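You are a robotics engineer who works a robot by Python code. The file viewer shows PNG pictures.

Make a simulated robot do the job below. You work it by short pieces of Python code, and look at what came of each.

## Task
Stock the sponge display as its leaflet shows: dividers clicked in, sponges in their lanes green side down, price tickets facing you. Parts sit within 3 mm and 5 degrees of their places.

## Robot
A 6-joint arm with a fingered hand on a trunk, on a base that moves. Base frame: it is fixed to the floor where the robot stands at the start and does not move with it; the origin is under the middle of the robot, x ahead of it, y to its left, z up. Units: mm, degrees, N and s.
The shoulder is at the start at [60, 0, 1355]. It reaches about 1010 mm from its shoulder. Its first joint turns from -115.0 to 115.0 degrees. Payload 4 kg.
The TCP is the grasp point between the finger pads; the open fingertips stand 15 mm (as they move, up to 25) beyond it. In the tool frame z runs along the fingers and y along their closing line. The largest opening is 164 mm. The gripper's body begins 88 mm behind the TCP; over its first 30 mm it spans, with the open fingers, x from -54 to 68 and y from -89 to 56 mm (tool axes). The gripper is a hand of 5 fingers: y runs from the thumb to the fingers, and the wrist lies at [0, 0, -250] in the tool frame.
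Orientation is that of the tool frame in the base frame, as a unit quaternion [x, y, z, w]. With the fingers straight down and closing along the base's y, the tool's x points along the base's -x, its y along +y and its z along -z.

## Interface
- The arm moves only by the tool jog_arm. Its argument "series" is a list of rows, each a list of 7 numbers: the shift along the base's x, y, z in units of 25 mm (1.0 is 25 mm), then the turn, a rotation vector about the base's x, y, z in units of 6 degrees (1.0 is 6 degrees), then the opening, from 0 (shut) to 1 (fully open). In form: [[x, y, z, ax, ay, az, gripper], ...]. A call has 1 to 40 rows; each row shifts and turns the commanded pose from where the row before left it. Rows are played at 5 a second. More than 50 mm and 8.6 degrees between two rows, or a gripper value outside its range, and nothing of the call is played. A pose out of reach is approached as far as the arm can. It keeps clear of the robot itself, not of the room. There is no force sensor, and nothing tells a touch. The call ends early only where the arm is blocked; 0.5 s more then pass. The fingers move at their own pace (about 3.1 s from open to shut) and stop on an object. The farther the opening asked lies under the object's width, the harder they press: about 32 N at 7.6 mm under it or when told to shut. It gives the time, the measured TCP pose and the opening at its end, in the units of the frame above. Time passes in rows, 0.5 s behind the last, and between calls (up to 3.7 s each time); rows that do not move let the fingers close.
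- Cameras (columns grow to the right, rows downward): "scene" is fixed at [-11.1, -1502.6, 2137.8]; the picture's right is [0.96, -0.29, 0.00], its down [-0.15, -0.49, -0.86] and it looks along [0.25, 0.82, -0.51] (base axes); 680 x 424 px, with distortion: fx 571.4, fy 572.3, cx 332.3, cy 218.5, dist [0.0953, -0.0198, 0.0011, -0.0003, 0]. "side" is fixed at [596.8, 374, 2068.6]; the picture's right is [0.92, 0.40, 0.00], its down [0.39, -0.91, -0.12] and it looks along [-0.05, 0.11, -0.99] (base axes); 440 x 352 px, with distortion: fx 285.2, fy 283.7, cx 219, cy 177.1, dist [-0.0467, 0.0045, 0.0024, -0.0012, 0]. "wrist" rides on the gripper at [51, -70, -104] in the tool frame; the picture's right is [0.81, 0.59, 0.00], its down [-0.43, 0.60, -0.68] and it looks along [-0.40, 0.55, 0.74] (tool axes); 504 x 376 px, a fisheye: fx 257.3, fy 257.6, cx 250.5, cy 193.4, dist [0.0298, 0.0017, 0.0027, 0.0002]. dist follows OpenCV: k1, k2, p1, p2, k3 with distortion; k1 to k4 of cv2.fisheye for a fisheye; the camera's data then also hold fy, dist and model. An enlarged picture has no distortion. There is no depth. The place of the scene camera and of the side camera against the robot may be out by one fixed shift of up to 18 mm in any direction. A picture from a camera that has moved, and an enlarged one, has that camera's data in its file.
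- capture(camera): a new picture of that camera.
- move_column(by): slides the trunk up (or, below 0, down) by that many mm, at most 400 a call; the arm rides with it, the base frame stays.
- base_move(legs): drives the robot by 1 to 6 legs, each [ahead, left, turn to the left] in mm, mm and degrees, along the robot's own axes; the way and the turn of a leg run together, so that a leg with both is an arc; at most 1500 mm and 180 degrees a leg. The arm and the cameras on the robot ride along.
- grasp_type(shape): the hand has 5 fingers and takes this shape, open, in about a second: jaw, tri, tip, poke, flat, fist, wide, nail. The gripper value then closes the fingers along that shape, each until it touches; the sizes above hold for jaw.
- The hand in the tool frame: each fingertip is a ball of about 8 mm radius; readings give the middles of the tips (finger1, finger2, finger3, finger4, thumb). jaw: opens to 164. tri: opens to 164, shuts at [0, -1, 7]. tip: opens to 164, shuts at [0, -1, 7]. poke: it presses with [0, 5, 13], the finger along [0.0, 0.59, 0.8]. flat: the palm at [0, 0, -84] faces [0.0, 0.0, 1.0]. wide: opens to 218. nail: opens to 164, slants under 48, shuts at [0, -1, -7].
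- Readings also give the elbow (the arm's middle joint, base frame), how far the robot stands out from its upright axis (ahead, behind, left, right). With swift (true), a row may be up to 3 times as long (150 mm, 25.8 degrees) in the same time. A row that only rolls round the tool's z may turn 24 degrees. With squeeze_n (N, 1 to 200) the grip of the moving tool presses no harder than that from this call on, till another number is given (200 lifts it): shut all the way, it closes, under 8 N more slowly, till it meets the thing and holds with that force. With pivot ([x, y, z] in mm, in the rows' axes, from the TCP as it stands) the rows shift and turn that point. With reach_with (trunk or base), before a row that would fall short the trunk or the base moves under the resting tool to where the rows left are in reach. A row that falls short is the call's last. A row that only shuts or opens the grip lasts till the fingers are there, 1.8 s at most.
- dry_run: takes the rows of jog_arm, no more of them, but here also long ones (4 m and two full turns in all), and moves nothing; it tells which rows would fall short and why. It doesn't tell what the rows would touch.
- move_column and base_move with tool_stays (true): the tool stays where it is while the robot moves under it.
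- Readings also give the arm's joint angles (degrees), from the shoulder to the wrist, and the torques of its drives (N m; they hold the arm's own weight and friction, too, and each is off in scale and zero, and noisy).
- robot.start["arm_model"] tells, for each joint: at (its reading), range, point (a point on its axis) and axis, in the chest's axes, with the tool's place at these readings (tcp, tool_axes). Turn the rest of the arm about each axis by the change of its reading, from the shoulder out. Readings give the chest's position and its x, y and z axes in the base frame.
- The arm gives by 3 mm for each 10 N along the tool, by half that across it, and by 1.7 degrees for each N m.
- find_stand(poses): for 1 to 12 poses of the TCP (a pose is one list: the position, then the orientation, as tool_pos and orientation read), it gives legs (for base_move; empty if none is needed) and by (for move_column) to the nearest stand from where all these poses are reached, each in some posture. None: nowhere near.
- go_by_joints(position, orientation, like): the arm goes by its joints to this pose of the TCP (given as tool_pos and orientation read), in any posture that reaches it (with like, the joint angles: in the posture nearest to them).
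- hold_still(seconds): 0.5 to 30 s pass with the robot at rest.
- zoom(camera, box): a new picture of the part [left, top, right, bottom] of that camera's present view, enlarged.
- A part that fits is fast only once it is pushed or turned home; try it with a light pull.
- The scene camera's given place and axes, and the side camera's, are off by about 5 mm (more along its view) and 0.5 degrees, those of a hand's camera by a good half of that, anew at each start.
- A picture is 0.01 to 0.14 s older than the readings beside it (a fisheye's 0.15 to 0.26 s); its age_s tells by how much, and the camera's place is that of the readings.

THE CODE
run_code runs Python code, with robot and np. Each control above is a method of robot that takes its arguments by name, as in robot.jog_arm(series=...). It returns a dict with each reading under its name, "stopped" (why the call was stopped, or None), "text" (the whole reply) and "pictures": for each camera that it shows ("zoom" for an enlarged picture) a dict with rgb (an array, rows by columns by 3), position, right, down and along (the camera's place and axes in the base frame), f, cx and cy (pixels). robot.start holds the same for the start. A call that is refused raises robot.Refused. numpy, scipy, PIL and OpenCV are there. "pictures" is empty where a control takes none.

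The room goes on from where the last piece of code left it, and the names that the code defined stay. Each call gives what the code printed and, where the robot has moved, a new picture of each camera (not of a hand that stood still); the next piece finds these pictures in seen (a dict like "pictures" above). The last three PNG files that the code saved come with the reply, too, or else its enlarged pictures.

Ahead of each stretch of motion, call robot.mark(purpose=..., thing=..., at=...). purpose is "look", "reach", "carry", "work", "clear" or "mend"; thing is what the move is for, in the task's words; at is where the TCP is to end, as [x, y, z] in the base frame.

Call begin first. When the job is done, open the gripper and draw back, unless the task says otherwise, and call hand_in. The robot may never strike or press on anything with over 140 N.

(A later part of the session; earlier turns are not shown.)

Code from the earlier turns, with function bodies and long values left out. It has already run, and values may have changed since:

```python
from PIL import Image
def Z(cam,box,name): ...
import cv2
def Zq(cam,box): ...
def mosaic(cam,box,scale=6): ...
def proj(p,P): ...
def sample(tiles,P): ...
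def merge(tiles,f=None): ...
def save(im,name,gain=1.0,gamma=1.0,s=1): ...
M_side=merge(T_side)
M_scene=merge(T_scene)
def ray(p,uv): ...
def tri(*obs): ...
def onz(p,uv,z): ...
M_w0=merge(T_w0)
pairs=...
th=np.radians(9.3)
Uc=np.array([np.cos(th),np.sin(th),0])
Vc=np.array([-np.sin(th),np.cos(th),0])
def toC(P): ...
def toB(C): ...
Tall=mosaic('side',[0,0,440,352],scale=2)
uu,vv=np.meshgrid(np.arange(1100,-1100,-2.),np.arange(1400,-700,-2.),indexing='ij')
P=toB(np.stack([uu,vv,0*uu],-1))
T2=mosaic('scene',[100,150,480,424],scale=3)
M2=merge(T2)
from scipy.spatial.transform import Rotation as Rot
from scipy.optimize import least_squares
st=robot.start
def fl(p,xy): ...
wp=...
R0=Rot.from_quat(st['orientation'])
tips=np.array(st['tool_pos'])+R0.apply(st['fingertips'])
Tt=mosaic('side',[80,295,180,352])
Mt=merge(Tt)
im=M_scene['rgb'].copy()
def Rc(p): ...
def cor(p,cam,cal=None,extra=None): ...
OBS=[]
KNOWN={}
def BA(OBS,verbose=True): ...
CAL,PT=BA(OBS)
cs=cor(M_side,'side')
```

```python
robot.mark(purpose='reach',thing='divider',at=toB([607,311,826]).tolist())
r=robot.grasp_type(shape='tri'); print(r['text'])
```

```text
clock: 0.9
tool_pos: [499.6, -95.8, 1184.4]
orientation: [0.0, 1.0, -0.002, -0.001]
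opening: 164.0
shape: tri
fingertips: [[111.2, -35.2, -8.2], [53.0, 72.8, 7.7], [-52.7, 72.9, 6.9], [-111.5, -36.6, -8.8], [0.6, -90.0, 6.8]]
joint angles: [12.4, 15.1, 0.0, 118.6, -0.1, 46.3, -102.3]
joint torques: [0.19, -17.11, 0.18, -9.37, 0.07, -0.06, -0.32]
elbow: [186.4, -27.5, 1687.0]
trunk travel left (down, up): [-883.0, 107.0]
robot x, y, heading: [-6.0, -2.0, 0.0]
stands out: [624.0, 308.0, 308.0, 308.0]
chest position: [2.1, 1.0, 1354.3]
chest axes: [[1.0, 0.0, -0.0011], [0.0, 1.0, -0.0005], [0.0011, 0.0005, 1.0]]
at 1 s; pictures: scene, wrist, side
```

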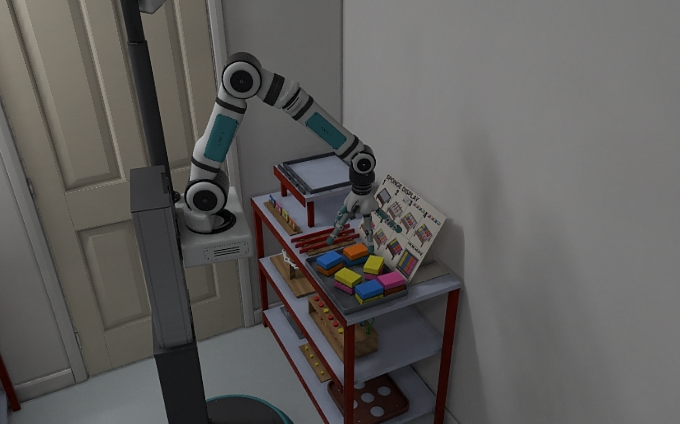

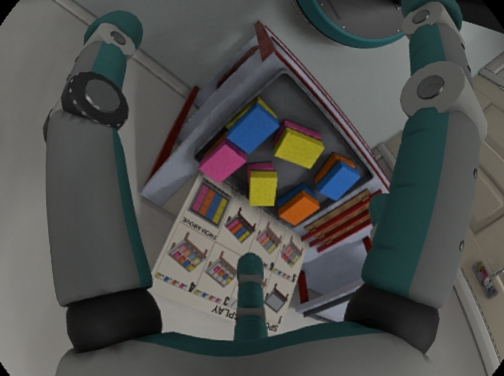

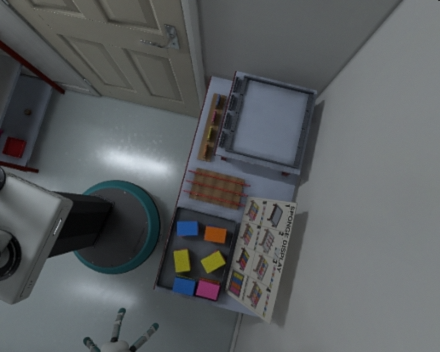

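```python
LOG=[]
def brief(r):
    q=Rot.from_quat(r['orientation']); e=(Rot.from_euler('z',-th)*q*Rot.from_quat([0,1,0,0]).inv())
    print('t',r['clock'],'stop',r['stopped'],'C',toC(r['tool_pos']),'rot(cart zyx)',np.round(e.as_euler('ZYX',degrees=True),2).tolist(),'open',r['opening'])
    print(' tips',r['fingertips']); print(' j',r['joint angles'],'tq',r['joint torques'],'chest',r['chest position'])
    global ST; ST=r; LOG.append({k:v for k,v in r.items() if k!='pictures'})
r=robot.base_move(legs=[[40,488,0]]); brief(r); print(r['text'])
```

```text
t 4.0 stop None C [ 594.8  303.9 1184.3] rot(cart zyx) [-9.07, 0.11, 0.0] open 163.8
 tips [[112.2, -35.4, -10.9], [53.0, 72.8, 7.7], [-52.7, 72.9, 6.9], [-111.7, -36.2, -11.2], [0.6, -90.0, 6.8]]
 j [12.5, 15.0, 0.0, 118.7, -0.1, 46.3, -102.4] tq [-0.33, -17.74, 0.27, -9.06, -0.05, -0.11, -0.32] chest [39.9, 490.1, 1355.3]
clock: 4.0
tool_pos: [537.9, 396.0, 1184.3]
orientation: [-0.002, 1.0, 0.0, -0.001]
opening: 163.8
shape: tri
fingertips: [[112.2, -35.4, -10.9], [53.0, 72.8, 7.7], [-52.7, 72.9, 6.9], [-111.7, -36.2, -11.2], [0.6, -90.0, 6.8]]
joint angles: [12.5, 15.0, 0.0, 118.7, -0.1, 46.3, -102.4]
joint torques: [-0.33, -17.74, 0.27, -9.06, -0.05, -0.11, -0.32]
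elbow: [226.2, 464.0, 1682.9]
trunk travel left (down, up): [-883.0, 107.0]
robot x, y, heading: [38.9, 488.3, 0.3]
stands out: [624.0, 312.0, 308.0, 308.0]
chest position: [39.9, 490.1, 1355.3]
chest axes: [[1.0, 0.0047, -0.0011], [-0.0047, 1.0, 0.0], [0.0011, 0.0001, 1.0]]
at 4 s; pictures: scene, wrist, side
```

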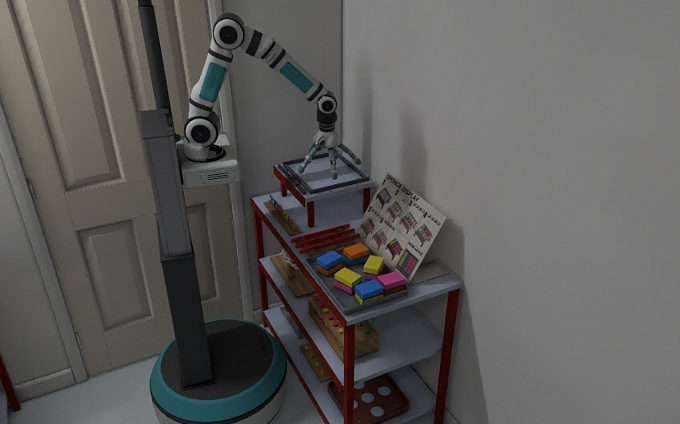

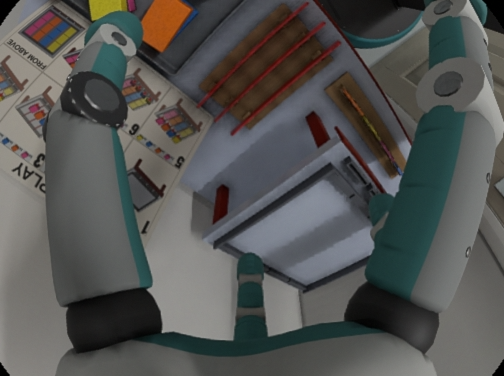

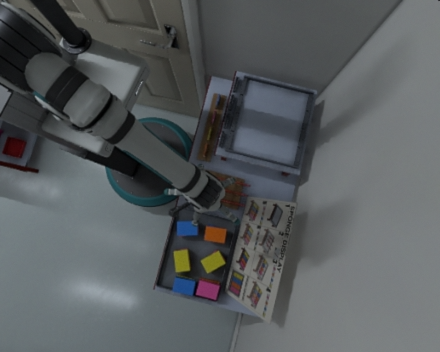

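```python
T_w1=mosaic('wrist',[140,0,420,310],scale=5); M_w1=merge(T_w1,f=1150)
print(M_w1['rgb'].shape)
save(M_w1['rgb'][::-1,::-1],'a.png',1.5,0.8)
T_sc1=mosaic('scene',[245,120,470,325]); M_sc1=merge(T_sc1); print(M_sc1['rgb'].shape)
save(M_sc1['rgb'],'b.png',1.5,0.8)
ST1=ST
```

```text
(2035, 1746, 3)
(1227, 1349, 3)
at 4 s; pictures: b.png
```

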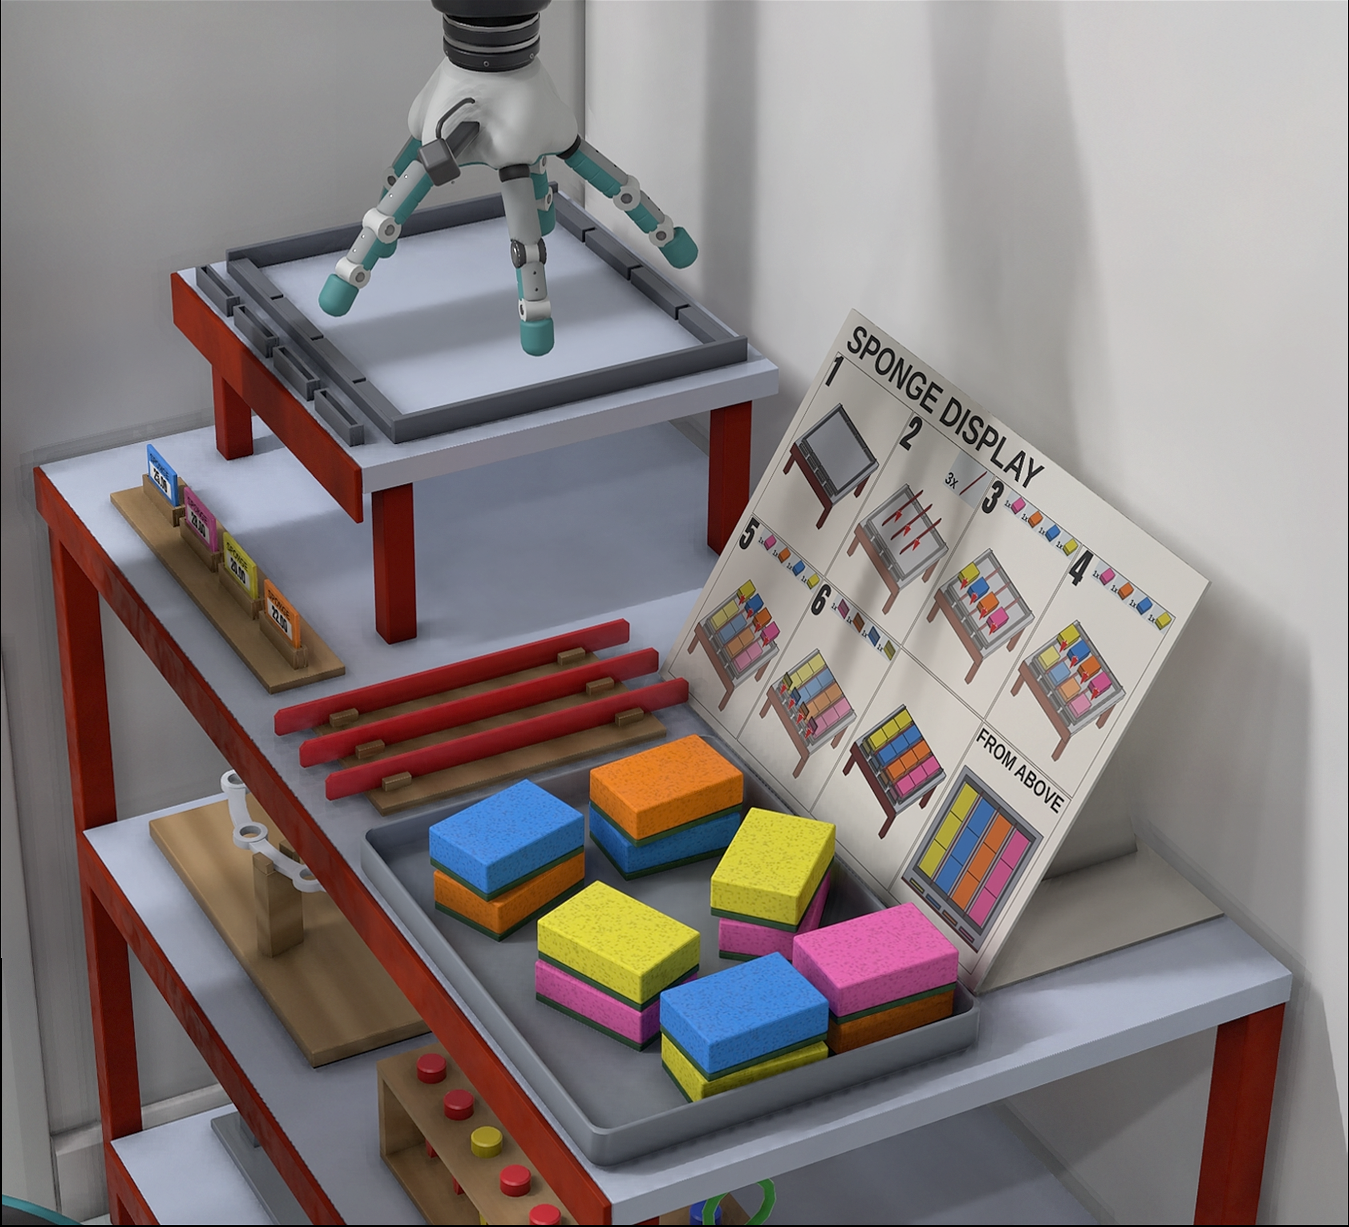

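View /workdir/runs/start0/a.png

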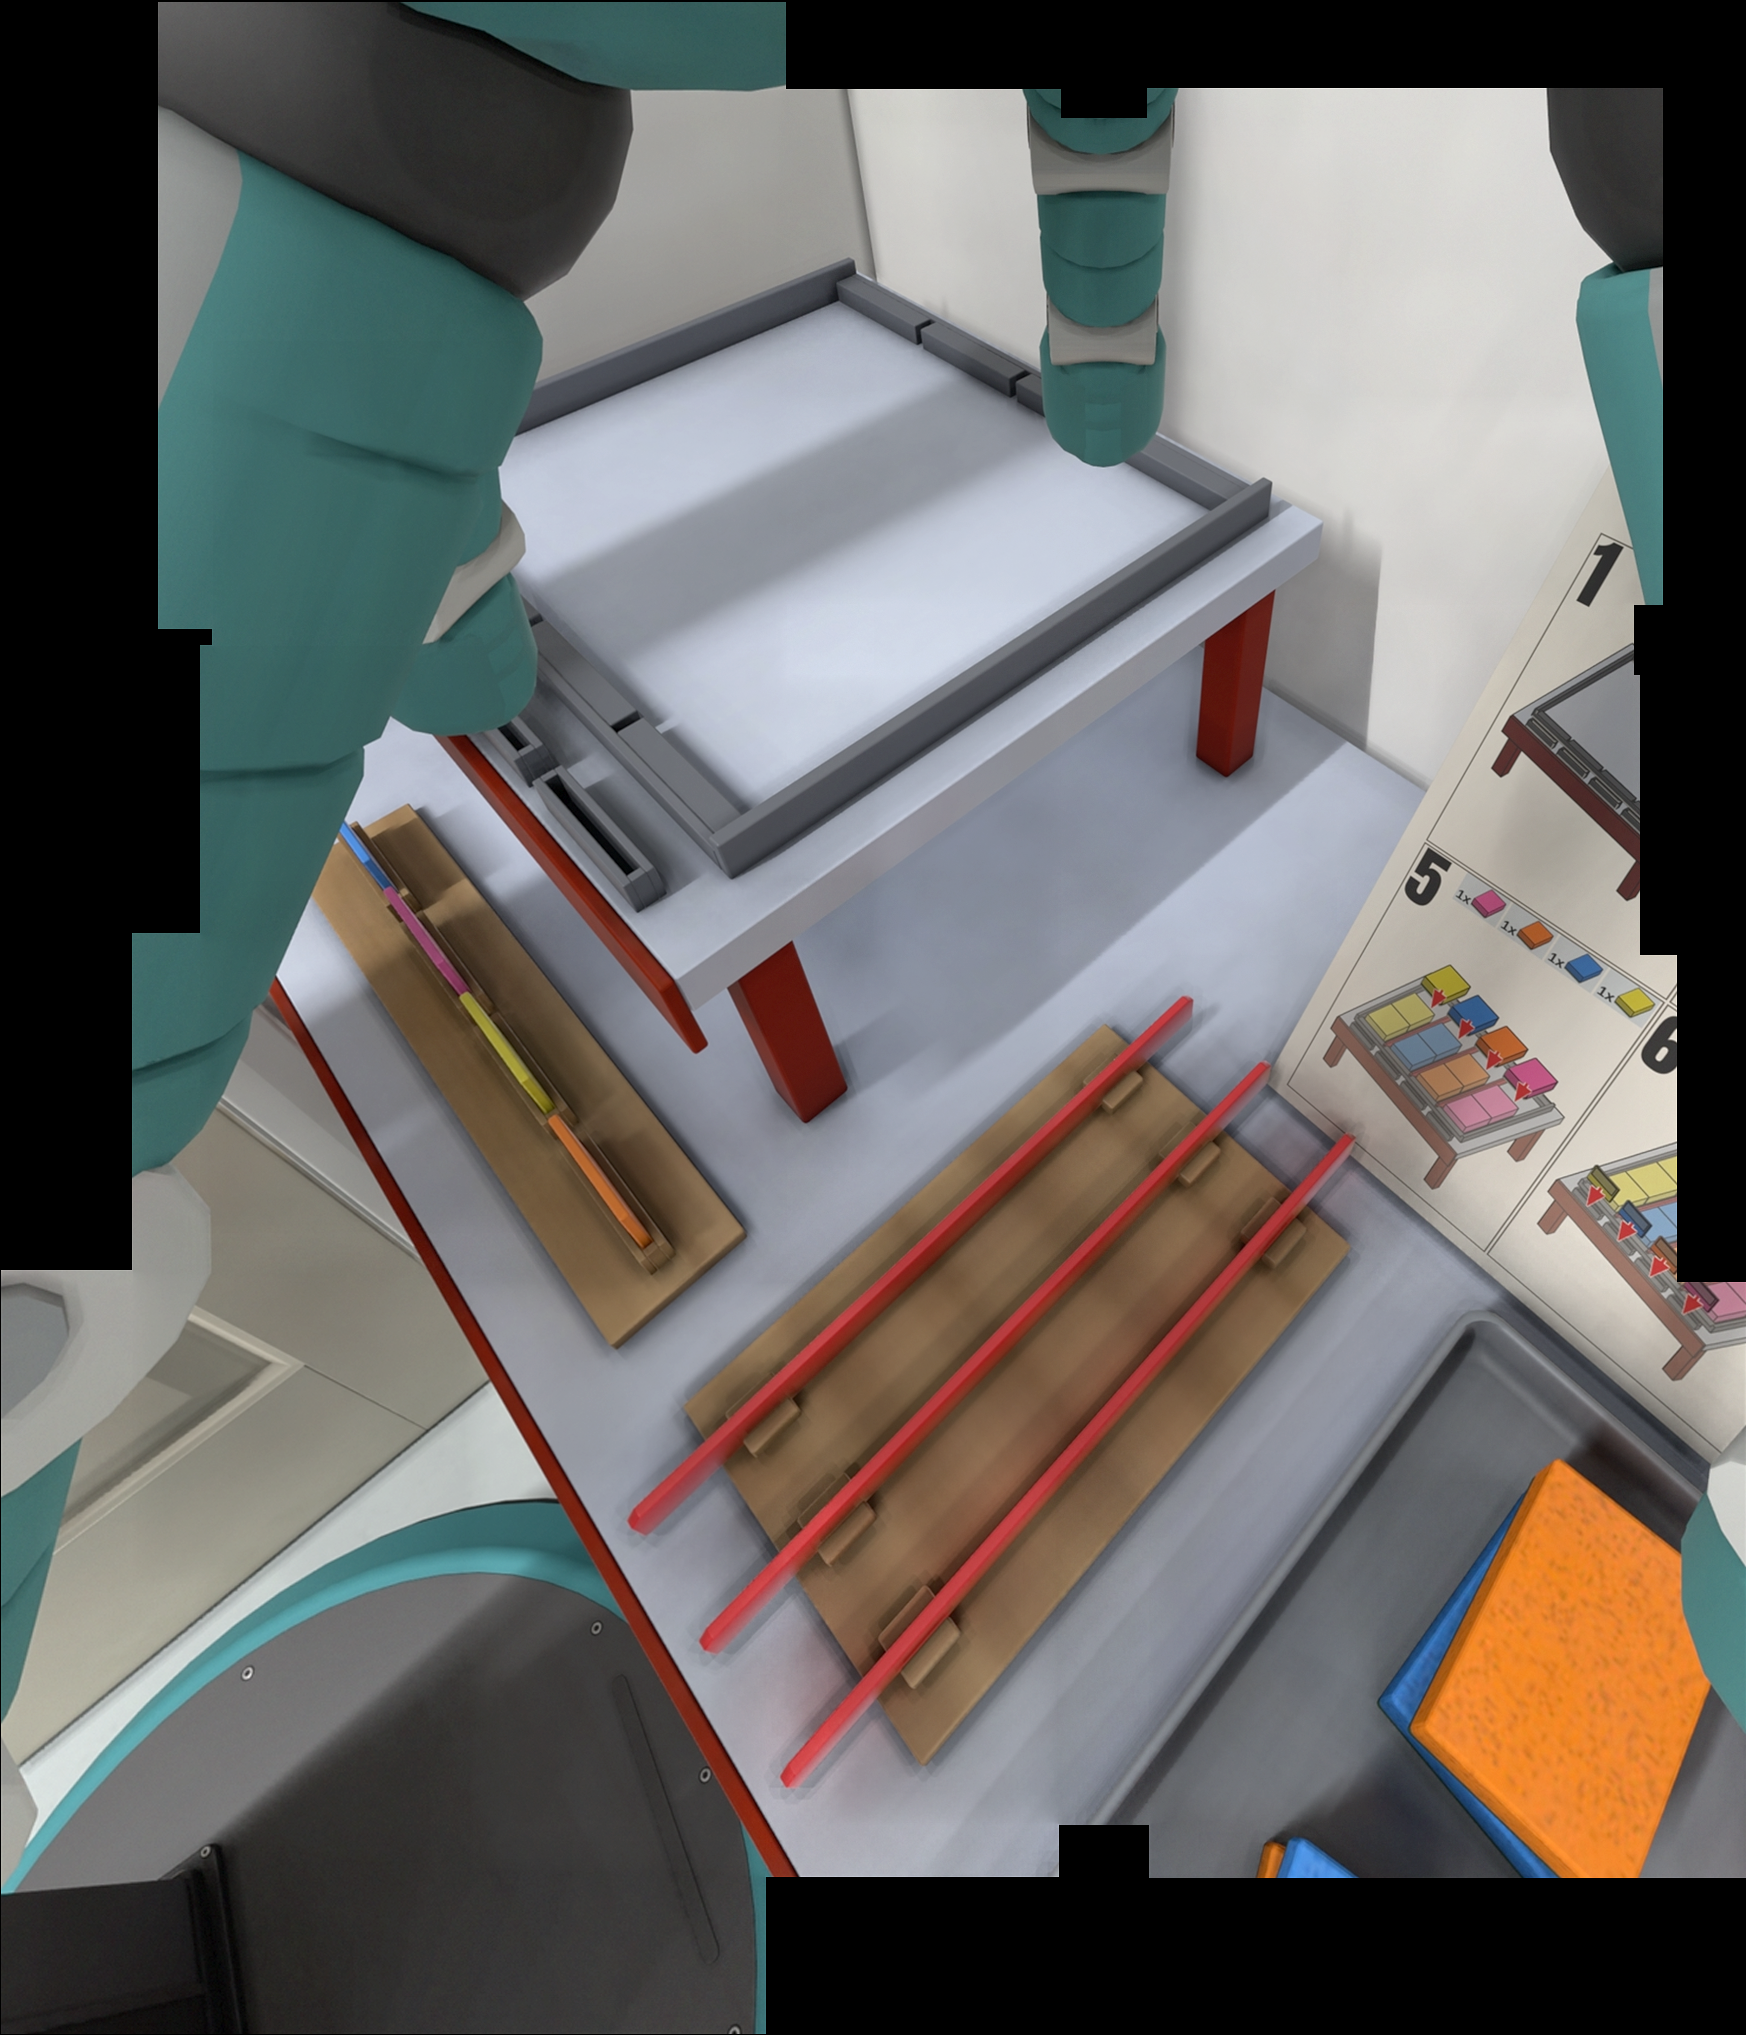

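```python
def crop(p,box,s,flip=False,gain=1.6,gamma=0.8,grid=20):
    im=p['rgb'][::-1,::-1] if flip else p['rgb']
    l,t,r,b=box; c=im[t:b,l:r].astype(np.float32)
    c=np.clip(255*(c*gain/255).clip(0,1)**gamma,0,255).astype(np.uint8)
    c=cv2.resize(c,None,fx=s,fy=s,interpolation=cv2.INTER_CUBIC).copy()
    if grid:
        for x in range((l//grid+1)*grid,r,grid):
            X=int((x-l+.5)*s); cv2.line(c,(X,0),(X,8),(255,255,0),1); cv2.putText(c,str(x),(X-12,20),0,0.38,(255,255,0))
        for y in range((t//grid+1)*grid,b,grid):
            Y=int((y-t+.5)*s); cv2.line(c,(0,Y),(8,Y),(255,255,0),1); cv2.putText(c,str(y),(10,Y+4),0,0.38,(255,255,0))
    return c
Image.fromarray(crop(M_side,(400,300,640,630),4)).save('a.png')
Image.fromarray(crop(M_sc1,(160,220,480,480),4)).save('b.png')
Image.fromarray(crop(M_w1,(480,660,820,1000),3,True)).save('c.png')
```

```text
at 4 s; pictures: a.png, b.png, c.png
```

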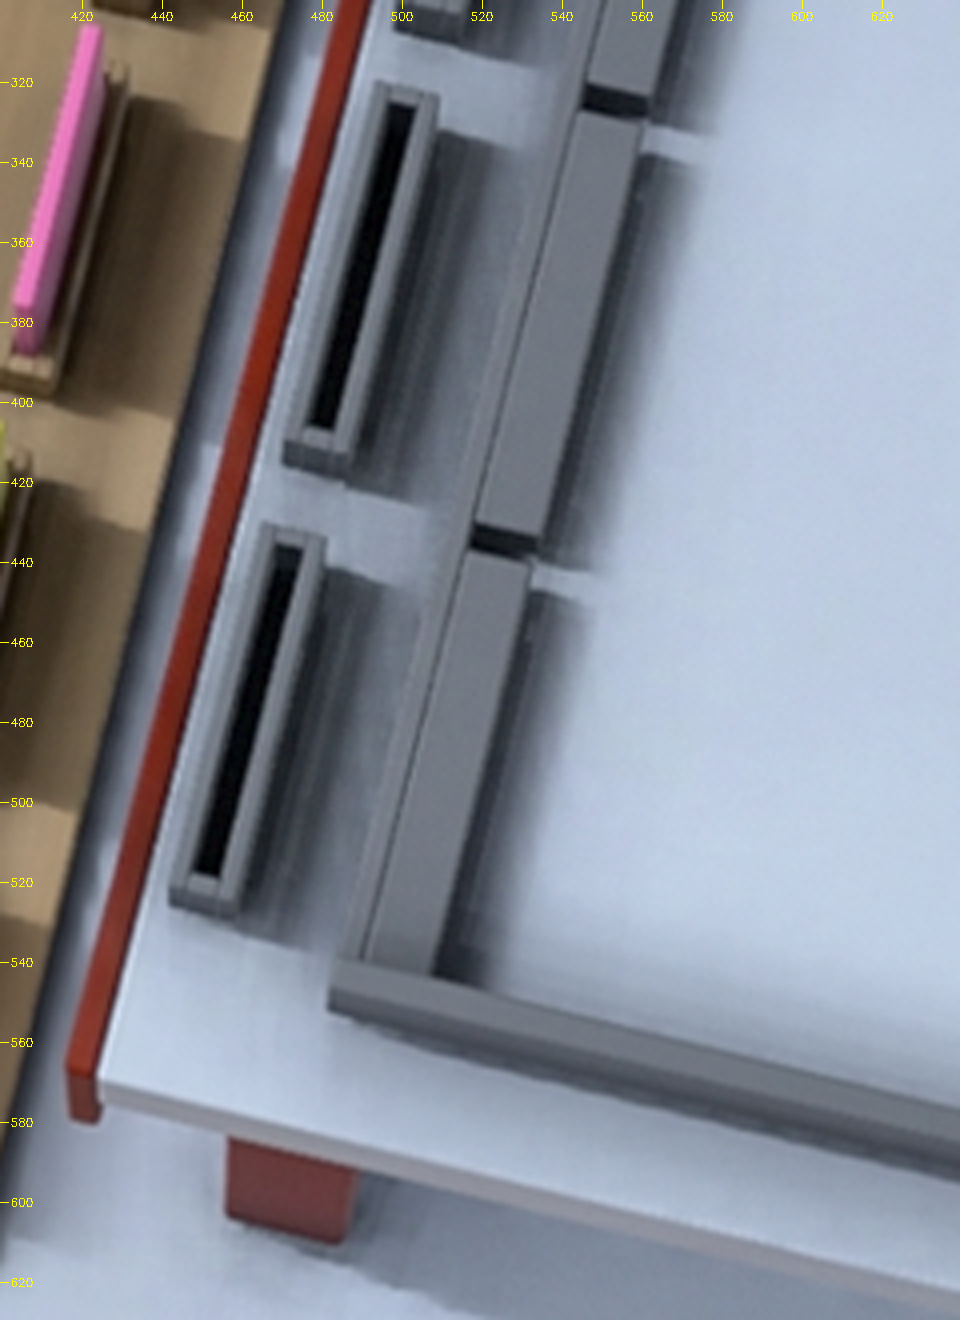

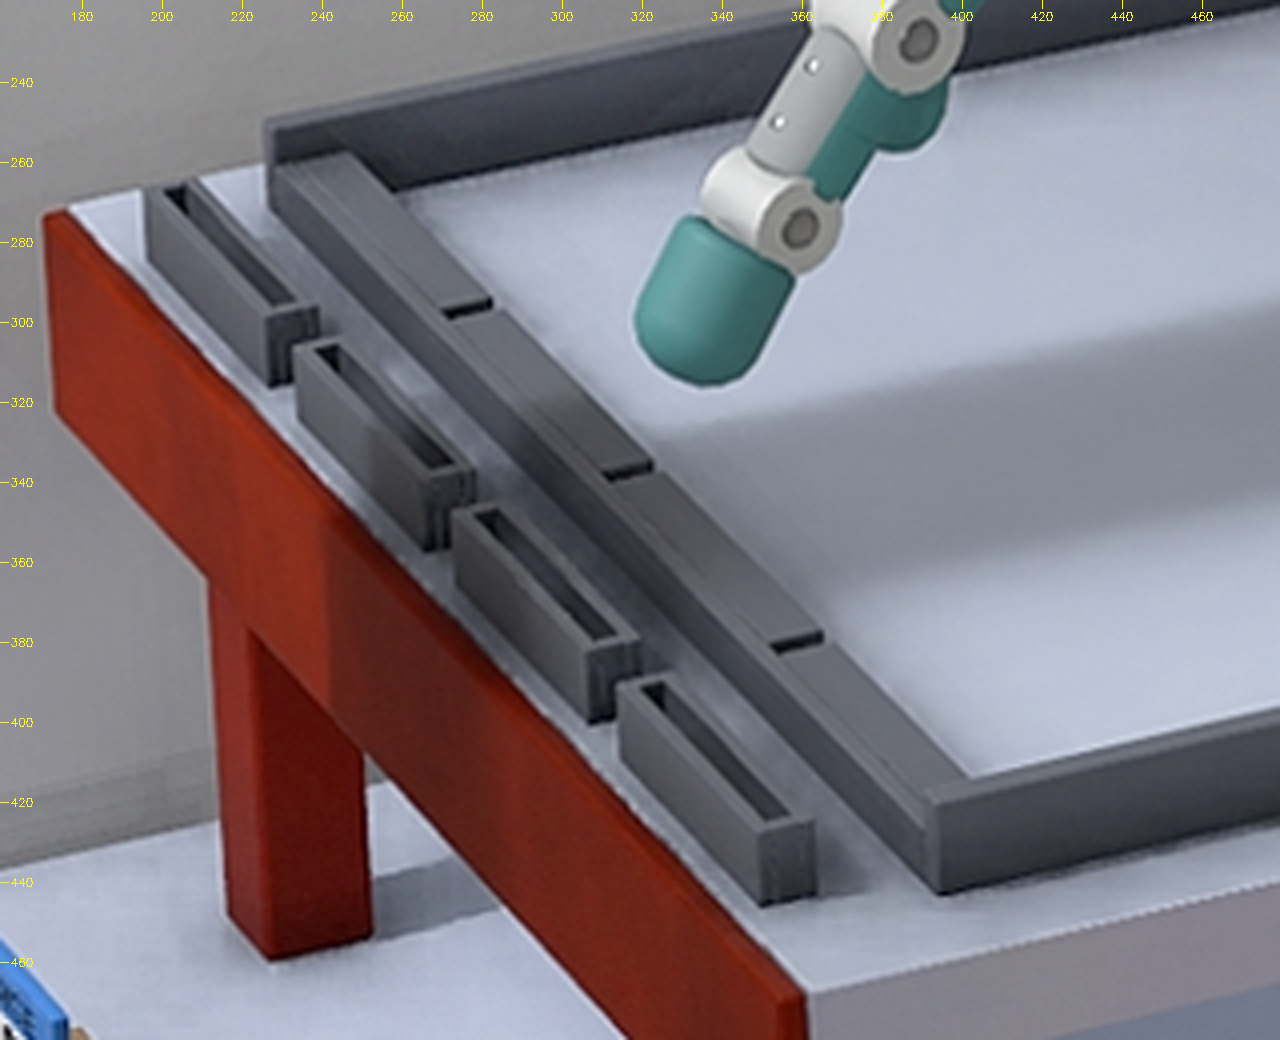

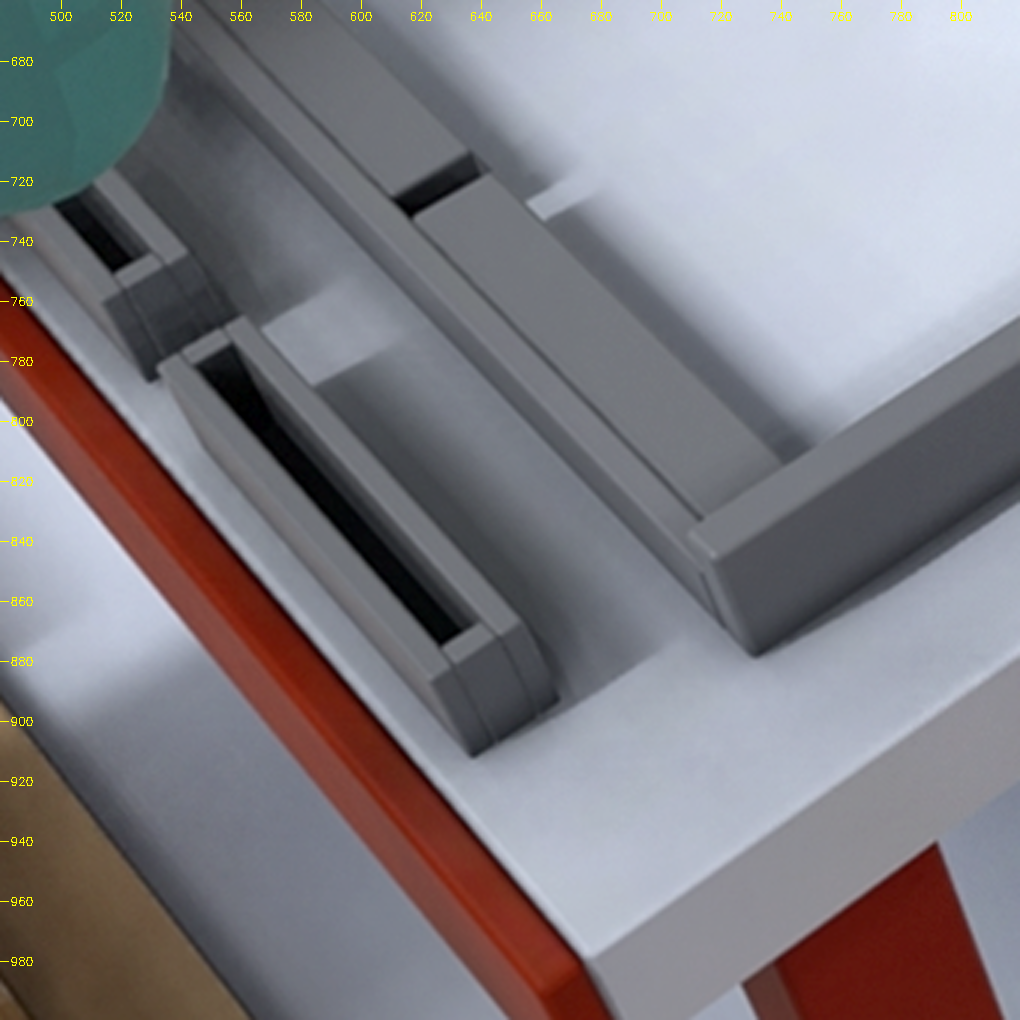

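```python
new={'deckFR':((424.6,568.4),(361.1,467.6),(675,979.7)),'wFRt':((481.6,547.1),(394.1,420.9),(718.4,846.4)),'wFRb':((481.9,551.6),(395.1,442.6),(732,878.7)),
's3nr':((516.6,436.9),(354.6,383.1),(617.4,732)),'s3fr':((532.9,439.9),(367.1,380.4),(642.7,717.7)),'s3nl':((518.1,430.4),(351.9,380.4),(610.7,725.7)),
'h4fr':((441.9,520.9),(349.1,427.6),(624,887.4)),'h4br':((458.6,524.1),(363.1,424.9),(653.4,866)),'h4fl':((465.1,430.4),(313.6,390.6),(532.7,782.4)),'h4frb':(None,(349.9,446.1),(637.7,912)),
'wBRt':((913,652),(746,341),(1271,485)),'wBLt':((1012,203),None,(855,264)),'deckBR':((922,691),(778,368),(1322,522)),
'rackFR':((268,829),(381,809),(921,1760)),'rackFL':((315,650),None,(684,1408)),'rackBL':((597,721),None,(1108,1024)),'rackBR':((554,899),(664,726),(1349,1243)),
'tbFR':((317,598),(272,687),(614,1337)),'tbBR':((392,615),(344,668),(743,1229)),'tbBL':((490,222),None,(409,804)),'tbFL':((416,207),(111,494),None),'wallcorner':(None,(586,200),(874,265))}
del new['wallcorner']
for k,(a,b,c) in new.items():
    s=1. if k[0] in 'sh' or k in('deckFR','wFRt','wFRb') else 2.
    if a: OBS.append((M_side,'side',k,a,s))
    if b: OBS.append((M_sc1,'scene',k,b,s))
    if c: OBS.append((M_w1,'wrist',k,fl(M_w1,c),s*1.5))
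for k,c in {'div1F':(631,1522),'div2F':(703,1642),'div3F':(784,1780),'div1B':(1188,998),'div2B':(1265,1065),'div3B':(1351,1137)}.items(): OBS.append((M_w1,'wrist',k,fl(M_w1,c),4))
CAL,PT=BA(OBS)
for k,v in PT.items(): print(k,toC(v))
# room corner line: vertical
o1,d1=ray(cor(M_sc1,'scene'),(586,150)); o2,d2=ray(cor(M_w1,'wrist'),fl(M_w1,(860,170)))
t=np.linalg.solve(np.stack([d1[:2],-d2[:2]],1),(o2-o1)[:2]); print('corner',toC(o1+t[0]*d1))
```

```text
{'side': array([-0.6 ,  0.94,  1.79, -0.12, -0.02, -0.06]), 'scene': array([-0.53,  0.02,  0.56,  0.06, -0.12,  0.23]), 'wrist': array([-1.84,  1.48,  1.46, -0.24,  0.02,  0.  ]), 'shift': array([-5.99, -7.05, -5.25])}
rms 0.4060543517571094 [('wrist', 'pinkFR', array([-1.9, -0.2])), ('side', 't0_0', array([1.9, 0.2]))]
blueBL [566.5 201.8 863.8]
blueBR [580.8 145.9 865.7]
blueFL [484.7 178.6 867.6]
blueFR [500.5 124.  869. ]
cartFL [453.2 865.8 802.4]
cartFR [ 454.6 -131.9  800.8]
deckBR [912.5 478.  962.9]
deckFR [573.5 478.3 961.5]
dispFL [570.1 835.3 962.6]
dispFR [571.1 476.8 963.1]
div1B [746.7 402.  829.7]
div1F [470.4 401.5 830.6]
div2B [747.2 357.4 829.2]
div2F [470.1 357.2 830. ]
div3B [747.4 312.6 829.4]
div3F [470.1 312.  830.7]
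h4br [589.2 509.6 977.5]
h4fl [577.9 571.8 978.4]
h4fr [578.  508.7 978. ]
h4frb [578.1 508.9 963. ]
leafTL [ 900.5  357.4 1066.7]
leafTR [ 901.5  -60.6 1067.1]
pinkBR [719.4 -86.  866.4]
pinkFR [634.8 -86.  869.2]
rackBL [718.6 425.4 812.1]
rackBR [718.2 289.  811.6]
rackFL [499.1 427.2 807.5]
rackFR [499.6 289.1 808.1]
s3fr [623.  577.9 973.5]
s3nl [612.1 581.4 974.5]
s3nr [612.2 576.9 974.4]
tbBL [547.  786.4 807.2]
tbBR [549.9 467.2 807.2]
tbFL [487.9 783.3 809.3]
tbFR [492.6 466.6 808. ]
tickBlueL [516.6 768.5 855. ]
tickOrR [520.4 476.4 857.1]
wBLt [897.3 812.7 980. ]
wBRt [896.8 498.3 980.6]
wFRb [608.2 498.  963.6]
wFRt [607.9 497.3 982.2]
wallFL [608.7 815.2 981.1]
wallFR [609.6 497.9 985.7]
corner [963.5 890.8 967.9]
at 4 s; pictures: none, as the robot has not moved
```

```python
from scipy import ndimage as ndi
BOXF=[(0,1,3,2),(4,6,7,5),(0,4,5,1),(2,3,7,6),(0,2,6,4),(1,5,7,3)]
def box(a0,a1,b0,b1,c0,c1): return np.array([[x,y,z] for x in(a0,a1) for y in(b0,b1) for z in(c0,c1)],float),BOXF
def prism(poly,t):  # polygon in (x,z), thickness t along y
    n=len(poly); V=np.array([[x,y,z] for y in(-t/2,t/2) for x,z in poly],float)
    return V,[tuple(range(n)),tuple(range(n,2*n))]+[(i,(i+1)%n,n+(i+1)%n,n+i) for i in range(n)]
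def Rz(a): a=np.radians(a); return np.array([[np.cos(a),-np.sin(a),0],[np.sin(a),np.cos(a),0],[0,0,1]])
RC=Rz(9.3)
def put(pr,pos,yaw=0,R=None): V,F=pr; R=Rz(yaw) if R is None else R; return (V@R.T+np.asarray(pos,float))@RC.T,F
def planes(V,F):
    c=V.mean(0); N=[];D=[]
    for f in F:
        n=np.cross(V[f[1]]-V[f[0]],V[f[2]]-V[f[1]]); n/=np.linalg.norm(n)
        if n@(V[f[0]]-c)<0:n=-n
        N.append(n);D.append(n@V[f[0]])
    return np.array(N),np.array(D)
def occluded(o,P,PL,eps=0.6):
    d=P-o; L=np.linalg.norm(d,axis=1); d=d/L[:,None]; occ=np.zeros(len(P),bool)
    for N,D in PL:
        num=(D-0.05)-N@o; den=d@N.T
        with np.errstate(all='ignore'): t=num/den
        t0=np.where(den<0,t,-1e9).max(1); t1=np.where(den>0,t,1e9).min(1)
        occ|=(t0<t1)&(t0<L-eps)&(t1>0)
    return occ
def prep(p,sig=0.9):
    if '_g' not in p:
        g=(p['rgb'].astype(np.float32)/255)**0.9*255; p['_g']=cv2.GaussianBlur(g,(0,0),sig); p['_ok']=cv2.erode((p['rgb'].sum(2)>0).astype(np.uint8),np.ones((15,15),np.uint8))
    return p['_g']
def samples(model,p,cam,cal,step=8,extra=None):
    q=cor(p,cam,cal,extra); o=q['position']; names=list(model); PL=[planes(*model[n]) for n in names]
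    off=np.cumsum([0]+[len(model[n][0]) for n in names]); VV=np.vstack([model[n][0] for n in names]); S=[]
    for k,n in enumerate(names):
        if n.startswith('_'): continue
        V,F=model[n]; N,D=PL[k]; front=N@o>D; E={}
        for fi,f in enumerate(F):
            for a,b in zip(f,f[1:]+f[:1]): E.setdefault((min(a,b),max(a,b)),[]).append(fi)
        uv,z=proj(q,V)
        for (a,b),fs in E.items():
            if not front[fs].any() or min(z[a],z[b])<5: continue
            L=np.linalg.norm(uv[a]-uv[b])
            if L<5 or L>20000: continue
            m=int(np.clip(L/step,2,40))
            for t in (np.arange(m)+1)/(m+1): S.append((off[k]+a,off[k]+b,t,k,0 if front[fs].all() else 1))
    S=np.array(S); ia=S[:,0].astype(int); ib=S[:,1].astype(int); t=S[:,2]
    P=VV[ia]*(1-t[:,None])+VV[ib]*t[:,None]; uv,_=proj(q,P); h,w=p['rgb'].shape[:2]
    ok=(uv[:,0]>8)&(uv[:,0]<w-9)&(uv[:,1]>8)&(uv[:,1]<h-9); ok[ok]&=~occluded(o,P[ok],PL)
    e=proj(q,VV[ib])[0]-proj(q,VV[ia])[0]; e/=np.linalg.norm(e,axis=1)[:,None]
    return dict(ia=ia[ok],ib=ib[ok],t=t[ok],k=S[ok,3].astype(int),sil=S[ok,4],uv=uv[ok],e=e[ok],n=e[ok][:,::-1]*[1,-1])
def measure(p,s,R,thr=2.0):
    g=prep(p); ds=np.arange(-R-1,R+1.01,0.25); prof=0
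    for a in(-2,-1,0,1,2):
        X=(s['uv'][:,None,:]+a*s['e'][:,None,:]+ds[None,:,None]*s['n'][:,None,:]).astype(np.float32)
        prof=prof+cv2.remap(g,X[...,0].copy(),X[...,1].copy(),cv2.INTER_CUBIC)/5
    G=np.linalg.norm(prof[:,4:]-prof[:,:-4],axis=2)/1.732; d2=ds[2:-2]
    pk=np.zeros_like(G,bool); pk[:,1:-1]=(G[:,1:-1]>=G[:,:-2])&(G[:,1:-1]>G[:,2:])
    sc=np.where(pk,np.sqrt(G)*np.exp(-(d2/R)**2*1.0),0); j=np.clip(sc.argmax(1),1,len(d2)-2); i=np.arange(len(j))
    den=G[i,j-1]-2*G[i,j]+G[i,j+1]; dd=d2[j]+0.25*np.clip(0.5*(G[i,j-1]-G[i,j+1])/np.where(np.abs(den)<1e-6,-1,den),-1,1)
    ui=s['uv'].round().astype(int)
    ok=(sc[i,j]>0)&(G[i,j]>thr)&(p['_ok'][ui[:,1],ui[:,0]]>0)
    if 'mask' in p: ok&=p['mask'][ui[:,1],ui[:,0]]==0
    m={k:v[ok] for k,v in s.items()}; m['m']=(s['uv']+dd[:,None]*s['n'])[ok]; m['G']=G[i,j][ok]; return m
def fit(build,par,free,views,Rs=(5,3,2,2),fitcal=False,prior={},step=8,verbose=True,thr=2.0,only=None):
    global CAL
    par=dict(par); p0=dict(par); cal=CAL
    sig=np.r_[3,3,6,.35,.35,.35,3,3,6,.35,.35,.35,1.7,1.7,3,.2,.2,.2,8,8,8]
    wv=[p for p,c in views if c=='wrist']
    for R in Rs:
        mod=build(par); ms=[measure(p,samples(mod,p,c,cal,step,p.get('ex')),R*p.get('rs',1),thr) for p,c in views]
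        if only:
            keep=[i for i,n in enumerate(mod) if n.startswith(only)]
            ms=[{k:v[np.isin(m['k'],keep)] for k,v in m.items()} for m in ms]
        nf=len(free)
        def res(x):
            pp=dict(par); pp.update(zip(free,x[:nf])); VV=np.vstack([v[0] for v in build(pp).values()]); r=[]
            cl={'side':x[nf:nf+6],'scene':x[nf+6:nf+12],'wrist':x[nf+12:nf+18],'shift':x[nf+18:nf+21]} if fitcal else cal
            iw=0
            for (p,c),m in zip(views,ms):
                ex=p.get('ex')
                if fitcal and c=='wrist': ex=x[nf+21+6*iw:nf+27+6*iw]; iw+=1
                P=VV[m['ia']]*(1-m['t'][:,None])+VV[m['ib']]*m['t'][:,None]
                rr=((proj(cor(p,c,cl,ex),P)[0]-m['m'])*m['n']).sum(1)/p.get('rs',1)
                r.append(np.sign(rr)*np.sqrt(np.log1p((rr/0.7)**2))*0.5*np.minimum(1,m['G']/8)**.5)
            pr=[(pp[k]-p0[k])/prior.get(k,10.) for k in free]
            if fitcal:
                pr=np.r_[pr,x[nf:nf+21]/sig,x[nf+21:]/np.tile([.3,.3,.3,.05,.05,.05],len(wv))]
                pr=np.r_[pr,np.ravel([(proj(cor(p,c,cl),KNOWN[n])[0]-uv)/s for p,c,n,uv,s in OBS if n in KNOWN])]
            return np.concatenate(r+[pr])
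        x=np.array([par[k] for k in free],float)
        if fitcal: x=np.r_[x,cal['side'],cal['scene'],cal['wrist'],cal['shift'],np.ravel([p.get('ex',np.zeros(6)) for p in wv])]
        for it in range(6):
            r0=res(x); J=np.stack([(res(x+1e-3*np.eye(len(x))[i])-r0)/1e-3 for i in range(len(x))],1)
            Hh=J.T@J; dx=-np.linalg.solve(Hh+1e-6*np.eye(len(x)),J.T@r0); a=1.
            while a>0.05 and (res(x+a*dx)**2).sum()>(r0**2).sum(): a/=2
            x=x+a*dx
            if np.abs(a*dx).max()<0.01: break
        par.update(zip(free,x[:nf]))
        if fitcal:
            cal={'side':x[nf:nf+6],'scene':x[nf+6:nf+12],'wrist':x[nf+12:nf+18],'shift':x[nf+18:nf+21]}
            for i,p in enumerate(wv): p['ex']=x[nf+21+6*i:nf+27+6*i]
    sd=np.sqrt(np.diag(np.linalg.inv(Hh+1e-6*np.eye(len(x)))))
    if fitcal: CAL=cal
    if verbose:
        print('n',[len(m['t']) for m in ms],'med px',[round(float(np.median(np.abs(((m['uv']-m['m'])*m['n']).sum(1)))),2) if len(m['t']) else None for m in ms])
        print(', '.join('%s=%.2f(%.2f)'%(k,par[k],s) for k,s in zip(free,sd)))
        if fitcal:
            with np.printoptions(precision=2): print(CAL,[p['ex'] for p in wv],sd[nf:nf+21])
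    return par
def overlay(mod,p,cam,box=None,s=1,flip=False,gain=1.6):
    S=samples(mod,p,cam,CAL,3,p.get('ex')); h,w=p['rgb'].shape[:2]; box=box or (0,0,w,h)
    c=crop(p,box,s,flip,gain,grid=0 if s<2 else 20); uv=S['uv']
    if flip: uv=np.array([w-1,h-1])-uv
    for x,y in (uv-box[:2]+.5)*s-.5:
        if 0<=x<c.shape[1] and 0<=y<c.shape[0]: cv2.circle(c,(int(round(x*8)),int(round(y*8))),8 if s>1 else 5,(0,255,0),-1,cv2.LINE_AA,3)
    return c
PAR=dict(du=752.5,dv=656.5,dz=963,dyaw=0,dl0=179.5,dl1=160,dw=179,dt=20,rt=4,rh=40,L=144.5,Lm=140.3,Li=129.5,Wi=154.5,wt=4,hw=18,hr=11.5,sw=4.8,pitch=77.3,hu=-169,hx=5.5,hy=31.5,ix=2.5,iy=28.5,hh=15,
 vu0=608.5,vu1=608.5,vu2=608.5,vv0=401.7,vv1=357.3,vv2=312.3,vy0=0,vy1=0,vy2=0,vL=139.5,vt=4,vz=811,vh=20,vc=3,
 ru=609,rv=357.5,ryaw=0,ra=110,rb=69,rz=810,cz=802,cu=456,cv0=-132,cv1=866,cyaw=0,cu1=935,
 bu=519.5,bv=626,byaw=0,ba=29,bb=159,bz=808,ku0=517.5,ku1=518.5,ku2=519.5,ku3=520.5,kv0=741,kv1=662,kv2=583,kv3=504,kz=856,kw=27.5,kt=4,kh=40,krz=826,kry=31,krx=5.5)
def divider(P): L,h,c=P['vL'],P['vh'],P['vc']; return prism([(-L+c,0),(L-c,0),(L,c),(L,h-c),(L-c,h),(-L+c,h),(-L,h-c),(-L,c)],P['vt'])
def display(P):
    m={}; D=lambda *a:put(box(*a),(P['du'],P['dv'],P['dz']),P['dyaw'])
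    m['deck']=D(-P['dl0'],P['dl1'],-P['dw'],P['dw'],-P['dt'],0); m['red']=D(-P['dl0']-P['rt'],-P['dl0'],-P['dw'],P['dw'],-P['rh'],0)
    for s in(-1,1):
        m['wall%d'%s]=D(-P['L'],P['L'],s*P['Wi'],s*(P['Wi']+P['wt']),0,P['hw'])
        m['end%d'%s]=D(s*P['Lm'],s*P['L'],-P['Wi'],P['Wi'],0,P['hr'])
        for i in range(4):
            a=(i-2)*P['pitch']+P['sw']/2 if i else -P['Wi']; b=(i-1)*P['pitch']-P['sw']/2 if i<3 else P['Wi']
            m['rail%d%d'%(s,i)]=D(s*P['Li'],s*P['Lm'],a,b,0,P['hr'])
    for i in range(4):
        v=(1.5-i)*P['pitch']
        for s in(-1,1):
            m['hold%d%d'%(i,s)]=D(P['hu']+s*P['ix'],P['hu']+s*P['hx'],v-P['hy'],v+P['hy'],0,P['hh'])
            m['hole%d%d'%(i,s)]=D(P['hu']-P['ix'],P['hu']+P['ix'],v+s*P['iy'],v+s*P['hy'],0,P['hh'])
    return m
def rack(P,which=(0,1,2)):
    m={}
    for i in which: m['div%d'%i]=put(divider(P),(P['vu%d'%i],P['vv%d'%i],P['vz']),P['vy%d'%i])
    m['rack']=put(box(-P['ra'],P['ra'],-P['rb'],P['rb'],P['cz'],P['rz']),(P['ru'],P['rv'],0),P['ryaw'])
    for i in range(3):
        for s in(-1,1): m['_blk%d%d'%(i,s)]=put(box(s*90-10,s*90+10,-9,9,P['rz'],P['rz']+9),(P['ru'],P['rv']+(1-i)*45,0))
    return m
def tickets(P,which=(0,1,2,3)):
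    m={'tboard':put(box(-P['ba'],P['ba'],-P['bb'],P['bb'],P['cz'],P['bz']),(P['bu'],P['bv'],0),P['byaw'])}
    for i in range(4):
        if i in which: m['tick%d'%i]=put(box(-P['kt']/2,P['kt']/2,-P['kw'],P['kw'],-P['kh'],0),(P['ku%d'%i],P['kv%d'%i],P['kz']),P['byaw'])
        m['_tr%d'%i]=put(box(-P['krx'],P['krx'],-P['kry'],P['kry'],P['bz'],P['krz']),(P['ku%d'%i],P['kv%d'%i],0),P['byaw'])
    return m
def world(P):
    m=display(P); m.update(rack(P)); m.update(tickets(P)); return m
Image.fromarray(overlay(world(PAR),M_side,'side',(220,60,1060,920),2)[:1600]).save('a.png')
Image.fromarray(overlay(world(PAR),M_sc1,'scene',(90,170,800,830),2)).save('b.png')
```

```text
at 4 s; pictures: a.png, b.png
```

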